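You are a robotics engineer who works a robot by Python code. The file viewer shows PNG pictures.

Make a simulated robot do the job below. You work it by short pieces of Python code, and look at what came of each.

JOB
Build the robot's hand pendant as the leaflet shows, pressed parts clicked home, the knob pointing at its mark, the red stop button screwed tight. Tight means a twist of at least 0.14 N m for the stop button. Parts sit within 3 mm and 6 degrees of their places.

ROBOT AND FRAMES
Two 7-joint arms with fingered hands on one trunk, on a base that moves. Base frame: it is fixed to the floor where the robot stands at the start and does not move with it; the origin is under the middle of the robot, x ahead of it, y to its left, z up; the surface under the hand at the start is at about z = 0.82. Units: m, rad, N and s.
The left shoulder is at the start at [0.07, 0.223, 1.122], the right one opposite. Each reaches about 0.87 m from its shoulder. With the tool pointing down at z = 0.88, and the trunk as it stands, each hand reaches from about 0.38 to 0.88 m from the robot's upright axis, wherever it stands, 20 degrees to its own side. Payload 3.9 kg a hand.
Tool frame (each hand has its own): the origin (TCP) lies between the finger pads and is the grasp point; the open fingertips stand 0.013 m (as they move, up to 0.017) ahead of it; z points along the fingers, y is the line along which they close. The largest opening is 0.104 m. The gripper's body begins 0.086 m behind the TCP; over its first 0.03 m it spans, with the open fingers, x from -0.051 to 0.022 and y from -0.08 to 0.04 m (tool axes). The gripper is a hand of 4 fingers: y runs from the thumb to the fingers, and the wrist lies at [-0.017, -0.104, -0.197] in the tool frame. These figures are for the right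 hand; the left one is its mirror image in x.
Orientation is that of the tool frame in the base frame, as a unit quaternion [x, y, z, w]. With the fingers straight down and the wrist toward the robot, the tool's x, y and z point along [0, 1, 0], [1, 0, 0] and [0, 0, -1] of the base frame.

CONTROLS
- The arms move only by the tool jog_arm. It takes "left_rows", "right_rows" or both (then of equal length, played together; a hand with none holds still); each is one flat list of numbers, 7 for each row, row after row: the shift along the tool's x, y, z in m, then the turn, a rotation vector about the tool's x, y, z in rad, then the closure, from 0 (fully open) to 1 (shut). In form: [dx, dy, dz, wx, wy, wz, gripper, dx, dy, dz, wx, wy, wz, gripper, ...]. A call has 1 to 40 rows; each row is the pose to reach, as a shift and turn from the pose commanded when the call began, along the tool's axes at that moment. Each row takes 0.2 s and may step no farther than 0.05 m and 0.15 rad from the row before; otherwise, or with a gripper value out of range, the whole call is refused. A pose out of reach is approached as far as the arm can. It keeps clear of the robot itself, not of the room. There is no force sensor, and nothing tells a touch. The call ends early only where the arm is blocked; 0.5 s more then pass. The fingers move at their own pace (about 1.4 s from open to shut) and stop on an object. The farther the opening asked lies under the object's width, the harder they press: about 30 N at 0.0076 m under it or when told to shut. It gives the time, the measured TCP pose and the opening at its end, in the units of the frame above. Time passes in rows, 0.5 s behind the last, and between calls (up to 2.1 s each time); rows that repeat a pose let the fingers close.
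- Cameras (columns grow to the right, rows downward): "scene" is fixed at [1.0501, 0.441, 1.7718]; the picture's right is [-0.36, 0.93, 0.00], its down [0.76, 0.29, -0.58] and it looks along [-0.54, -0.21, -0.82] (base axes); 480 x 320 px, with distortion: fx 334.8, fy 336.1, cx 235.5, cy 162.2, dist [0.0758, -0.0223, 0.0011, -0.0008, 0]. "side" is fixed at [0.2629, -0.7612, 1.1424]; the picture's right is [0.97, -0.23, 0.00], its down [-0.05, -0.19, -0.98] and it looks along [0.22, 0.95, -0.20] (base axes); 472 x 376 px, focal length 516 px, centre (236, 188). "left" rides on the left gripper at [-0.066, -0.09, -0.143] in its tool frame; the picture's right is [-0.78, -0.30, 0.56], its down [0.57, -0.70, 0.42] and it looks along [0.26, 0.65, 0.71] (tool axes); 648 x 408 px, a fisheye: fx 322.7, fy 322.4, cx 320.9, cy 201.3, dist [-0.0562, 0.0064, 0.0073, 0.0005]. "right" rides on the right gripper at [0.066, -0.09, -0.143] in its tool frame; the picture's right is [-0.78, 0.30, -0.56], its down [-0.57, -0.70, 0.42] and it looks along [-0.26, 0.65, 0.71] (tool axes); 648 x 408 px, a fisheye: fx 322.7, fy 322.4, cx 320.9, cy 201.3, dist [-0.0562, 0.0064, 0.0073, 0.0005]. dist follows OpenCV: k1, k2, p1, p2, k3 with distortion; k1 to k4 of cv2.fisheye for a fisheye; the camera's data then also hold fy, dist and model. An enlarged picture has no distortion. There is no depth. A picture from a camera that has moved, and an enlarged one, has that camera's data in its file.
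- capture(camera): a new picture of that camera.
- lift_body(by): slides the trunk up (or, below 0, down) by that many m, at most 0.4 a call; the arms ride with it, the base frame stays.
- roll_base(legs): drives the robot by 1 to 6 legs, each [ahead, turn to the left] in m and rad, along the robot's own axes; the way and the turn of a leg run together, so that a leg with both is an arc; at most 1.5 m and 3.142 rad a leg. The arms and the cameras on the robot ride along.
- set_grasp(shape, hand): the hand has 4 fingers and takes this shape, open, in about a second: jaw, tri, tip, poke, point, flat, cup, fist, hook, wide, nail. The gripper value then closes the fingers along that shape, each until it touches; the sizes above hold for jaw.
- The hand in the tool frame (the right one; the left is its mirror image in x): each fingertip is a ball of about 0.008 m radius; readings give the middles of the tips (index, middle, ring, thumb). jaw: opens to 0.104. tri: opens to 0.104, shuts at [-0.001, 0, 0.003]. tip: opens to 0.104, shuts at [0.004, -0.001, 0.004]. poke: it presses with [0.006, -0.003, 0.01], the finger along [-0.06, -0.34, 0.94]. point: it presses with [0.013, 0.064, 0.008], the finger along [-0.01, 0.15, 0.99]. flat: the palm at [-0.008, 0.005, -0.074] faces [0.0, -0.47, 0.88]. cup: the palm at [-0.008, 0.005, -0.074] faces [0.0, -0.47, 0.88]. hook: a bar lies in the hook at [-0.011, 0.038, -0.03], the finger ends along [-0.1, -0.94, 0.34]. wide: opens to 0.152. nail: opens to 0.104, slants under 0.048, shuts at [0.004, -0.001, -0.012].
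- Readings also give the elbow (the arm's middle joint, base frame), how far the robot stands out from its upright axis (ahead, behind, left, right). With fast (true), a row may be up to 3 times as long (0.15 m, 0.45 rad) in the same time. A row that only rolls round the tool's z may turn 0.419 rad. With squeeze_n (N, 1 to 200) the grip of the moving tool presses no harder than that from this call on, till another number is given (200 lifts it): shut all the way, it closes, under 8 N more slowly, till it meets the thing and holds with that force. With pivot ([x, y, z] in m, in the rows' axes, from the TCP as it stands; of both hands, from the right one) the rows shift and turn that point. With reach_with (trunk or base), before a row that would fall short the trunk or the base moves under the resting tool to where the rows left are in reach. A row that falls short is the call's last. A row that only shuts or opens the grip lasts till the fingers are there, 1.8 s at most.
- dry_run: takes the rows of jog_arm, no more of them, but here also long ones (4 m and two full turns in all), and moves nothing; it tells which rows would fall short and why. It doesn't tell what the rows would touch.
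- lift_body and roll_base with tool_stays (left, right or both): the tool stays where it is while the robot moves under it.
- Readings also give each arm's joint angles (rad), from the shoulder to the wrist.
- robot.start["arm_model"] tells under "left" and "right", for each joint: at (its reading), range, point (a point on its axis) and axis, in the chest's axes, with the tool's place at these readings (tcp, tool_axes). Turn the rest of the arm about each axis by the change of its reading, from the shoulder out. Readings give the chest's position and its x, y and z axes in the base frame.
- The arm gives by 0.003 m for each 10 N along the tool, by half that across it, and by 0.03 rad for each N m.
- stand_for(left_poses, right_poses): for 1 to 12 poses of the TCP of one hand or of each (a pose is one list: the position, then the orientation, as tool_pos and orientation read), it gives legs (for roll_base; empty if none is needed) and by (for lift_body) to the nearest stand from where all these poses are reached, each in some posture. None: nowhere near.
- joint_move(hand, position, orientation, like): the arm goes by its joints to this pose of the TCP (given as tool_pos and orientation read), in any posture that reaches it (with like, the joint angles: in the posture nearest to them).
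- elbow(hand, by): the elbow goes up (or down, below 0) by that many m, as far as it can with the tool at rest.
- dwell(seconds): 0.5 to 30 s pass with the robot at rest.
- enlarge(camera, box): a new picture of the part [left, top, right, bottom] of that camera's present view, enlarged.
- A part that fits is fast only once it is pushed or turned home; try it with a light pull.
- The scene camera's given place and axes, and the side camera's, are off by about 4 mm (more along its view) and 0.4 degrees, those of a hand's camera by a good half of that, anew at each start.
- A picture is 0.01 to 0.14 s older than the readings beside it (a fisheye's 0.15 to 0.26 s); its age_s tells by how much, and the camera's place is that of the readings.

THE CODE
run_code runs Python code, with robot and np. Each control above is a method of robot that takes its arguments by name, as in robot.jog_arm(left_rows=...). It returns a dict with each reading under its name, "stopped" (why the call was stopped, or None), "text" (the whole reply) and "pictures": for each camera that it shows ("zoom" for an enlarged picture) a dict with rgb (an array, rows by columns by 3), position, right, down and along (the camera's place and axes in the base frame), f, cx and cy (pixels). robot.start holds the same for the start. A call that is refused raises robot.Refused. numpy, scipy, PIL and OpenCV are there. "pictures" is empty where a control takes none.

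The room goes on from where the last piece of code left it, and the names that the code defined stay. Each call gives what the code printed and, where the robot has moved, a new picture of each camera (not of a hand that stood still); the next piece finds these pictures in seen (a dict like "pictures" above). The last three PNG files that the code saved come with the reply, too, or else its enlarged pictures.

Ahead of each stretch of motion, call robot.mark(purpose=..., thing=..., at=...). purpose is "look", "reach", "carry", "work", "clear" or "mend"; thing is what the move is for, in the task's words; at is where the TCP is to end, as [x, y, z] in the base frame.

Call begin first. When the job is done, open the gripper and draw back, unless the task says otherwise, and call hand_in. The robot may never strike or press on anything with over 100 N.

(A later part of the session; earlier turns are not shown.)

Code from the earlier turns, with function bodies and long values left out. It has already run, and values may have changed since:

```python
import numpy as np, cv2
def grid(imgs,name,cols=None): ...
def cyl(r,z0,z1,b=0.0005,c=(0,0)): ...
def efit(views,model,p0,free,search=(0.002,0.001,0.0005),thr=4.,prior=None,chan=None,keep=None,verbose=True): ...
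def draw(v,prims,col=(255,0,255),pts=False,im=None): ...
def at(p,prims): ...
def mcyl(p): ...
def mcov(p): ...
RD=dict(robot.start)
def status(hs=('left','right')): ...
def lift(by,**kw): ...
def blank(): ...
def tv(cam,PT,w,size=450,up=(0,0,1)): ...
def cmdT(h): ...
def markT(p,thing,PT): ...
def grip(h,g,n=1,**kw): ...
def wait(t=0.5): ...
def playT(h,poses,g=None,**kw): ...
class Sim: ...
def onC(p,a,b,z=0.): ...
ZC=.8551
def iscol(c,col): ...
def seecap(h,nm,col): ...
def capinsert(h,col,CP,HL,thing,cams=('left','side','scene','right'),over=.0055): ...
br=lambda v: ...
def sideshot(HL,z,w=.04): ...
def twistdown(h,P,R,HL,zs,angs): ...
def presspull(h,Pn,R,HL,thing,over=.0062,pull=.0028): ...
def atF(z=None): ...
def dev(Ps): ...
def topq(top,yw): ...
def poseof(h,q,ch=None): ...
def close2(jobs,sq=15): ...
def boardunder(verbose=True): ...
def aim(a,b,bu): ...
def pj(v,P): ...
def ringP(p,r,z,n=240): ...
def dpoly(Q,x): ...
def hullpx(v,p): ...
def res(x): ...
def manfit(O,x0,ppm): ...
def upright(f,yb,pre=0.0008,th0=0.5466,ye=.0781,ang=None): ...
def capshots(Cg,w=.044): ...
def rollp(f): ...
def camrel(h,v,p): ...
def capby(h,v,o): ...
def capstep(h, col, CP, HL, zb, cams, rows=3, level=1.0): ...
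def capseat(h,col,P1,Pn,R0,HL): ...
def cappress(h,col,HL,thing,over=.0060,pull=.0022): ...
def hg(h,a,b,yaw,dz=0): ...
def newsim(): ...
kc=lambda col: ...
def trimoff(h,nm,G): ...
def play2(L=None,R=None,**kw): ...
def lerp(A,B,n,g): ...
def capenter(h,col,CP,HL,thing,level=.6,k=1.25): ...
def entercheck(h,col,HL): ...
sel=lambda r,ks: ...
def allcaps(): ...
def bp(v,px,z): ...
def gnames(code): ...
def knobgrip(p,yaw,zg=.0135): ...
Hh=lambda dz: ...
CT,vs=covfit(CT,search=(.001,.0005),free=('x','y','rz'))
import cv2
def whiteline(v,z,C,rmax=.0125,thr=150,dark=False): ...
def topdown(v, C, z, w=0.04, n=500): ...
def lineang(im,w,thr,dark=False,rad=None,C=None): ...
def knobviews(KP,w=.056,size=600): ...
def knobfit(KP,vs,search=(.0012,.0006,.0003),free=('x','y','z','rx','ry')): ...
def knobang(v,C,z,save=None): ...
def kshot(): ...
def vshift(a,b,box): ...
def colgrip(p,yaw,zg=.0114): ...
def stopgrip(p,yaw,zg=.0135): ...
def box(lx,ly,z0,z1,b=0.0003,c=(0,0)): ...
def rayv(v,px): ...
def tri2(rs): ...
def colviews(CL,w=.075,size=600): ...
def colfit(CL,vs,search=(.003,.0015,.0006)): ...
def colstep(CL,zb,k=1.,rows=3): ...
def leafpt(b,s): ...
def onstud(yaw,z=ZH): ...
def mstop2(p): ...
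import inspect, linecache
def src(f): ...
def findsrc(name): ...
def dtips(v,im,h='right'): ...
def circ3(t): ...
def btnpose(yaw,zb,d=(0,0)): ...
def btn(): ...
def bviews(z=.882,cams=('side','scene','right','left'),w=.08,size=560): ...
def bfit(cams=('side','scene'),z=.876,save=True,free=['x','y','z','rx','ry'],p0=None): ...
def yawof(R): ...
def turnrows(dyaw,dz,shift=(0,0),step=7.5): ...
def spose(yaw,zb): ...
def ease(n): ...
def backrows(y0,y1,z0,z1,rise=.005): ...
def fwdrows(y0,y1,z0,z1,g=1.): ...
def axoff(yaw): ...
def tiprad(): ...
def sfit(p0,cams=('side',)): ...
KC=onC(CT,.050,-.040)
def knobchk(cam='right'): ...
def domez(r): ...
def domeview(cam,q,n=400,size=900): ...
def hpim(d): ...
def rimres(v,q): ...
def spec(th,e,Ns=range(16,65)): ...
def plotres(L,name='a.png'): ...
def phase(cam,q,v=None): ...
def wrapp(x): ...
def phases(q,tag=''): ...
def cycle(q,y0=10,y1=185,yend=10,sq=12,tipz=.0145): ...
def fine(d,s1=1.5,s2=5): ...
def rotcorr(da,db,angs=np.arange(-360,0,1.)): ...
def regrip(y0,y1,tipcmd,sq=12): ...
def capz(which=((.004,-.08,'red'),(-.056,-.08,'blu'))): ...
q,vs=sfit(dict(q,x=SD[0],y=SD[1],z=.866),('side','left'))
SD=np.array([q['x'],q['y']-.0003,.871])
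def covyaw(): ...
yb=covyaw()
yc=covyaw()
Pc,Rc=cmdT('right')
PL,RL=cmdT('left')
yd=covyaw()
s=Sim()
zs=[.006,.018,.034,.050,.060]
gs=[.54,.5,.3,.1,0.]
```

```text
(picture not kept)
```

```python
allcaps(); print()
q,vs=bfit(('side','scene'),save=False,p0=dict(q,rx=0,ry=0))
print('phase',phase('left',q),phase('right',q),phase('scene',q))
k=knobchk('scene')
v2=[tv(c,onC(CT,0,0),.34,900) for c in('scene','side')]
c2=efit(v2,mcov,CT,['x','y','z','rz','rx','ry'],search=(.002,.001,.0005))
print('cover change mm',np.round([(c2[k_]-CT[k_])*1e3 for k_ in('x','y','z')],2))
top=topdown(v2[0],onC(CT,0,0),ZC,.30,900)
lf=robot.enlarge(camera='left',box=[300,95,440,195])['pictures']['zoom']['rgb']
grid([br(v2[1]),top,cv2.resize(lf,None,fx=1.35,fy=1.35),br(tv('side',np.array([SD[0],SD[1]+.02,ZC+.014]),.09,900))],'b.png',2)
```

```text
board vs cover mm [-0.91 -0.07] mrad -4.6 [[-0.9, 0.1], [-0.7, 0.1], [-0.6, 0.1], [-0.5, 0.1], [-1.1, -0.0], [-1.1, 0.1], [-1.2, 0.1], [-1.2, 0.2], [-1.4, -0.1], [-1.3, 0.2]]
(-0.044, 0.01) yel 13.31; (-0.044, 0.04) blk 13.27; (-0.044, 0.07) blk 13.29; (-0.044, 0.1) yel 13.31; (0.004, -0.048) red 13.34; (-0.026, -0.048) grn 13.36; (-0.026, -0.08) grn 13.33; (-0.056, -0.048) blu 13.37; (0.004, -0.08) red 13.28; (-0.056, -0.08) blu 13.31; 
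{'x': 0.0448, 'y': -0.0893, 'z': 0.8656, 'rx': -0.0065, 'ry': 0.0042} ['side n=118 med=0.16', 'scene n=210 med=0.07']
bottom over collar hub 0.28 mm; off axis [-0.3 -0.9] in hand [ -0.4  -4.4 177.7] read-cmd [-2.5  1.5  0.1]
phase (-3.6, 0.046, 280) (-3.6, 0.044, 280) (-4.0, 0.038, 136)
scene knob angle 0.0 [10.8  3. ]
{'x': -0.0009, 'y': 0.0011, 'z': 0.8554, 'rz': -0.0019, 'rx': 0.001, 'ry': 0.0007} ['scene n=1010 med=0.27', 'side n=816 med=0.22']
cover change mm [-0.9  -0.05  0.07]
at 662 s; pictures: a.png, b.png
```

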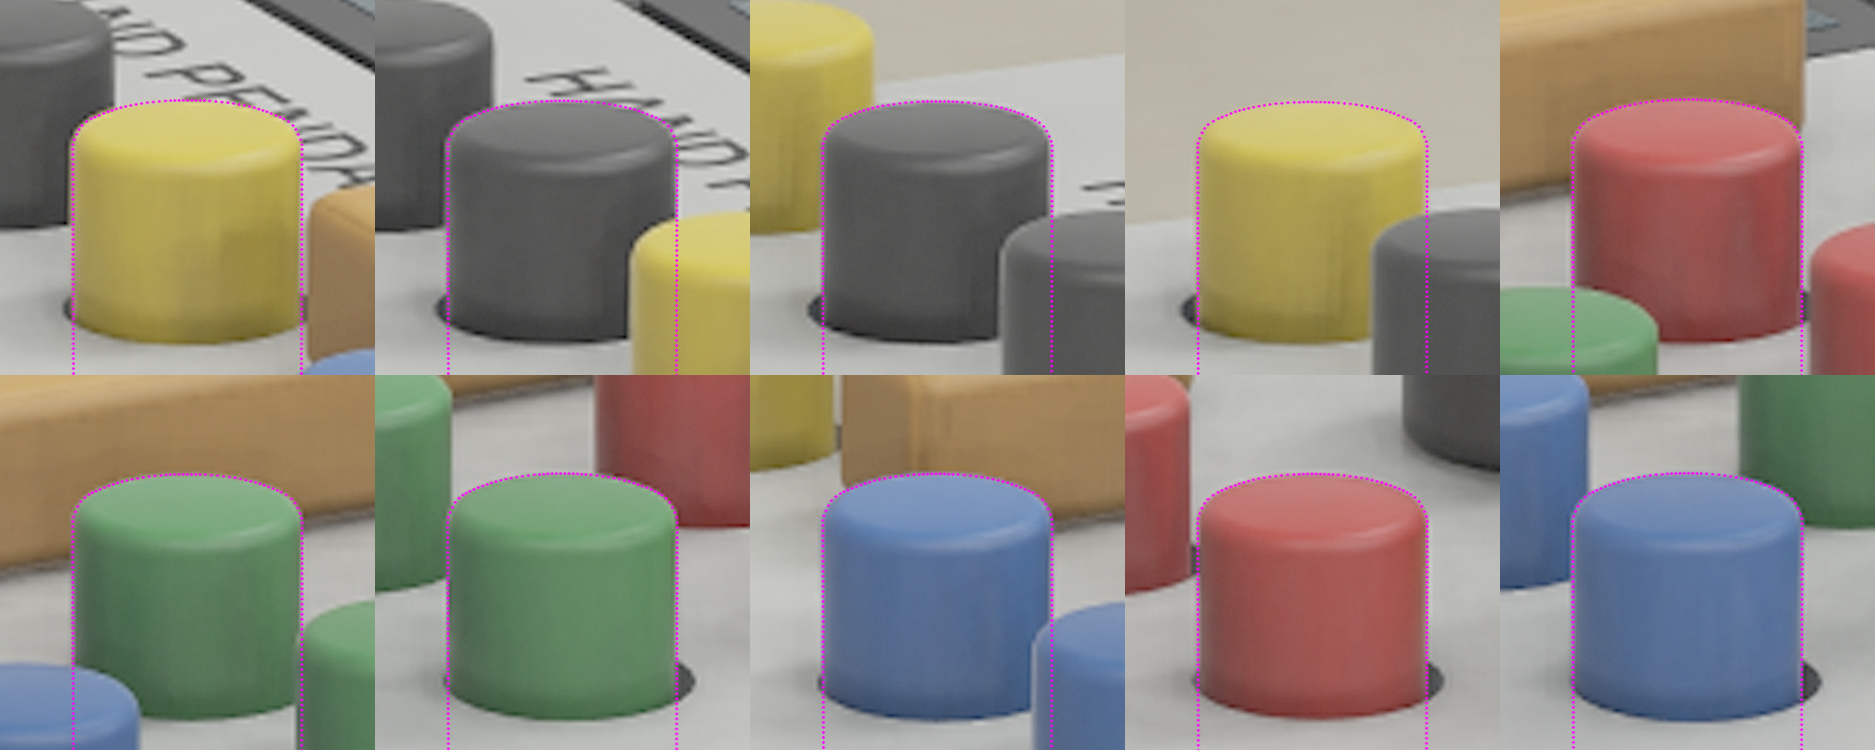

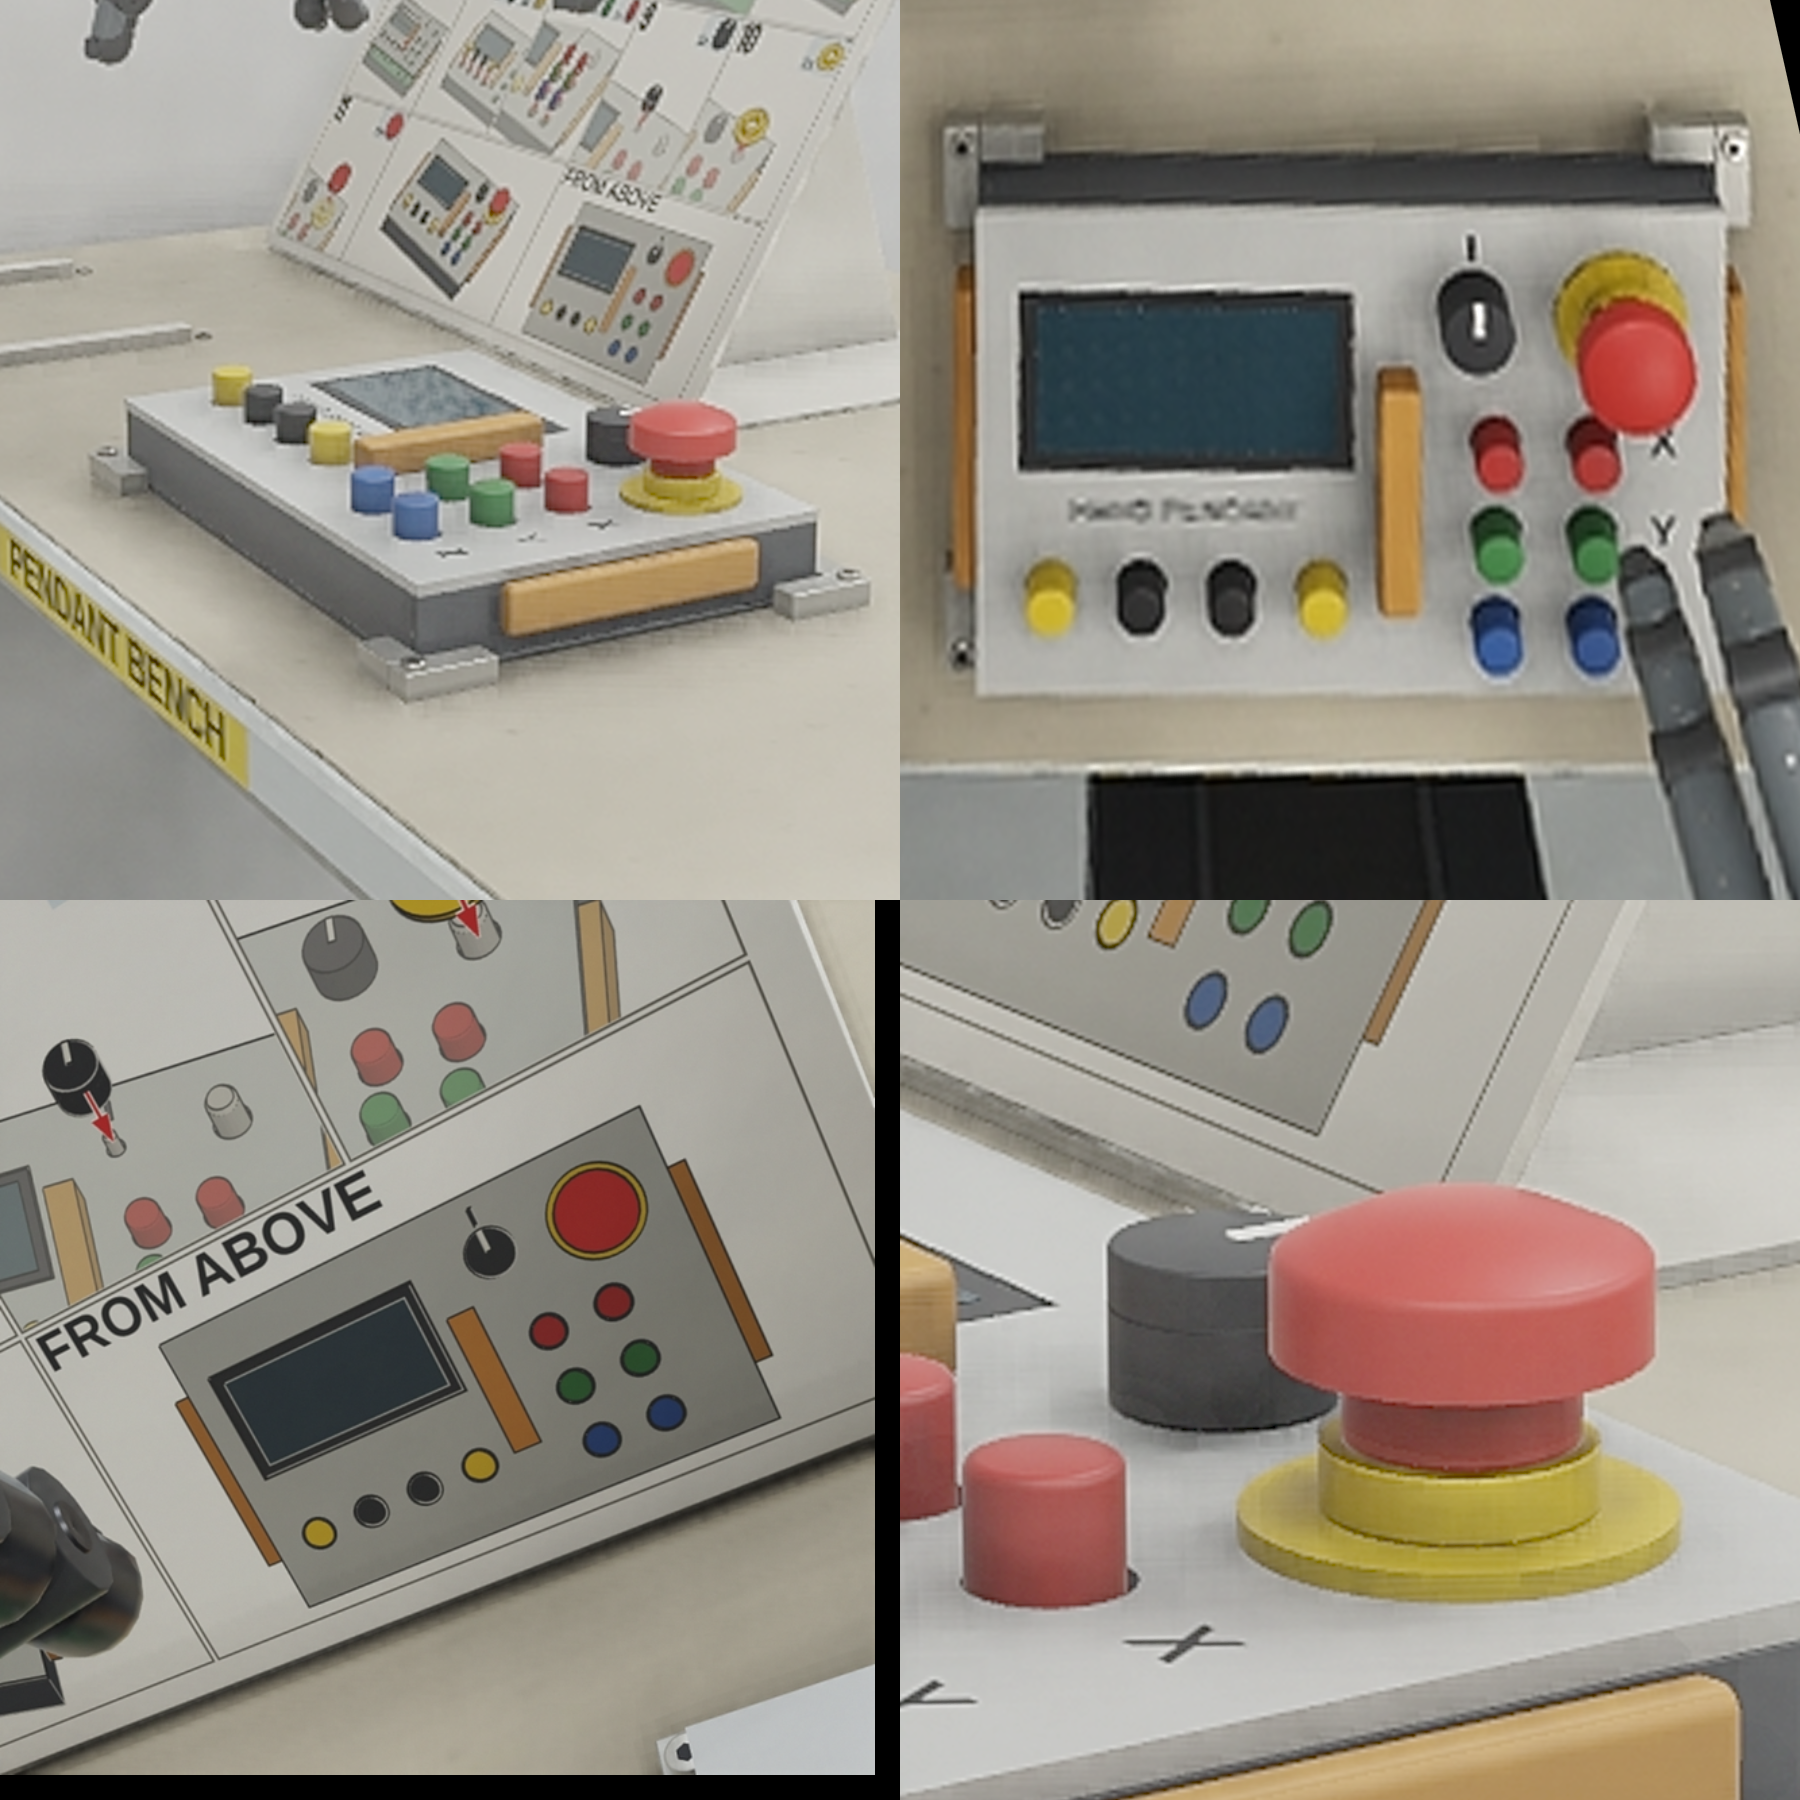

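```python
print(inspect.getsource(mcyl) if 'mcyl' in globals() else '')
v2=[tv(c,np.array([KC[0],KC[1],ZC+.009]),.05,600) for c in('side','scene')]
mk=lambda p: at(p,[cyl(.0118,0,.017,.0004)])
kq=efit(v2,mk,dict(x=KC[0]-.001,y=KC[1],z=ZC+.0005,rx=0,ry=0,rz=0),['x','y','z'],search=(.0012,.0005))
print('knob bottom over cover %.2f mm'%((kq['z']-ZC)*1e3))
z=robot.enlarge(camera='side',box=[178,168,212,204])['pictures']['zoom']['rgb']
grid([draw(v,mk(kq),im=br(v)) for v in v2]+[cv2.resize(z,(570,600))],'a.png',3)
```

```text
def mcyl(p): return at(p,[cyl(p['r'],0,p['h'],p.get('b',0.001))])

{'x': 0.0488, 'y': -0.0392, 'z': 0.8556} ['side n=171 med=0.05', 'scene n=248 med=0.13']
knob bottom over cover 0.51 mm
at 665 s; pictures: a.png
```

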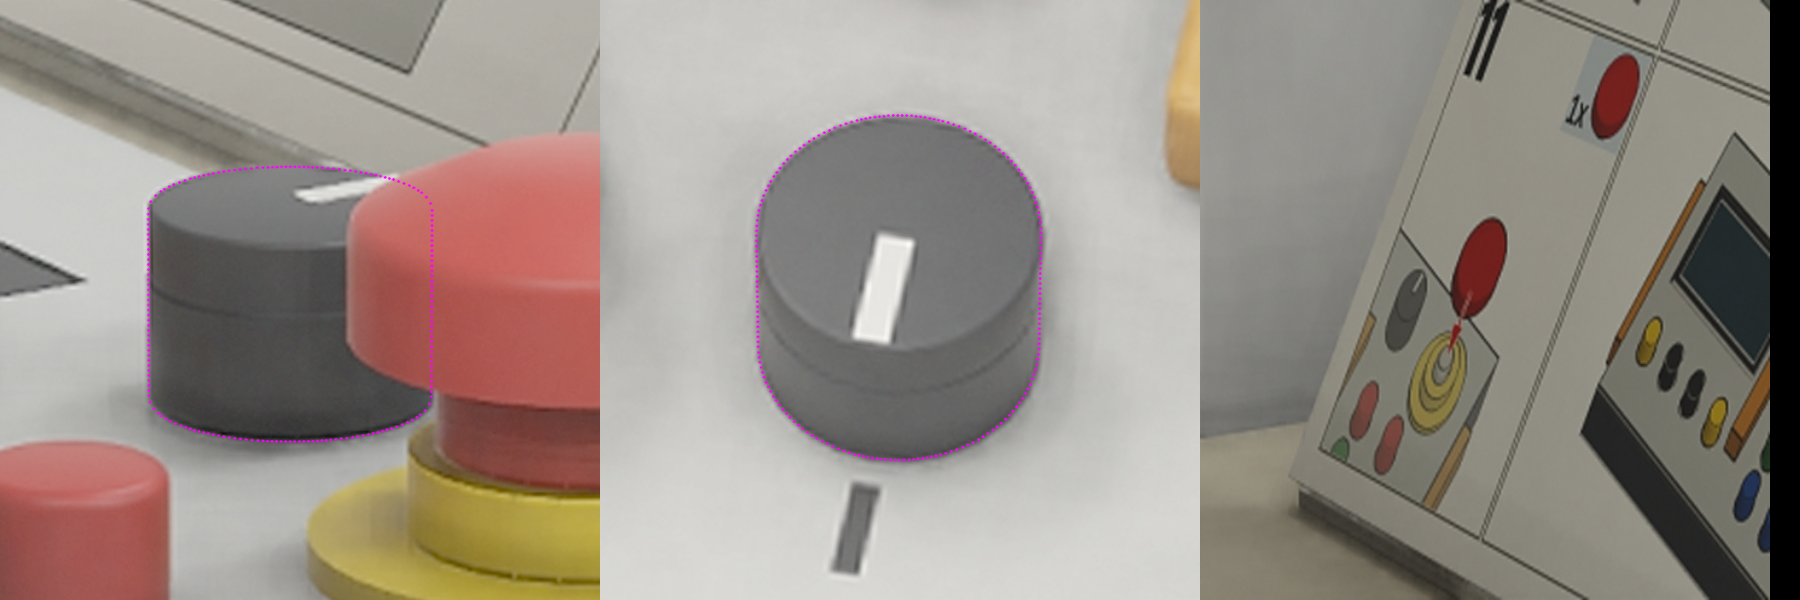

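Request:
hand_in()

```text
Handed in.
```

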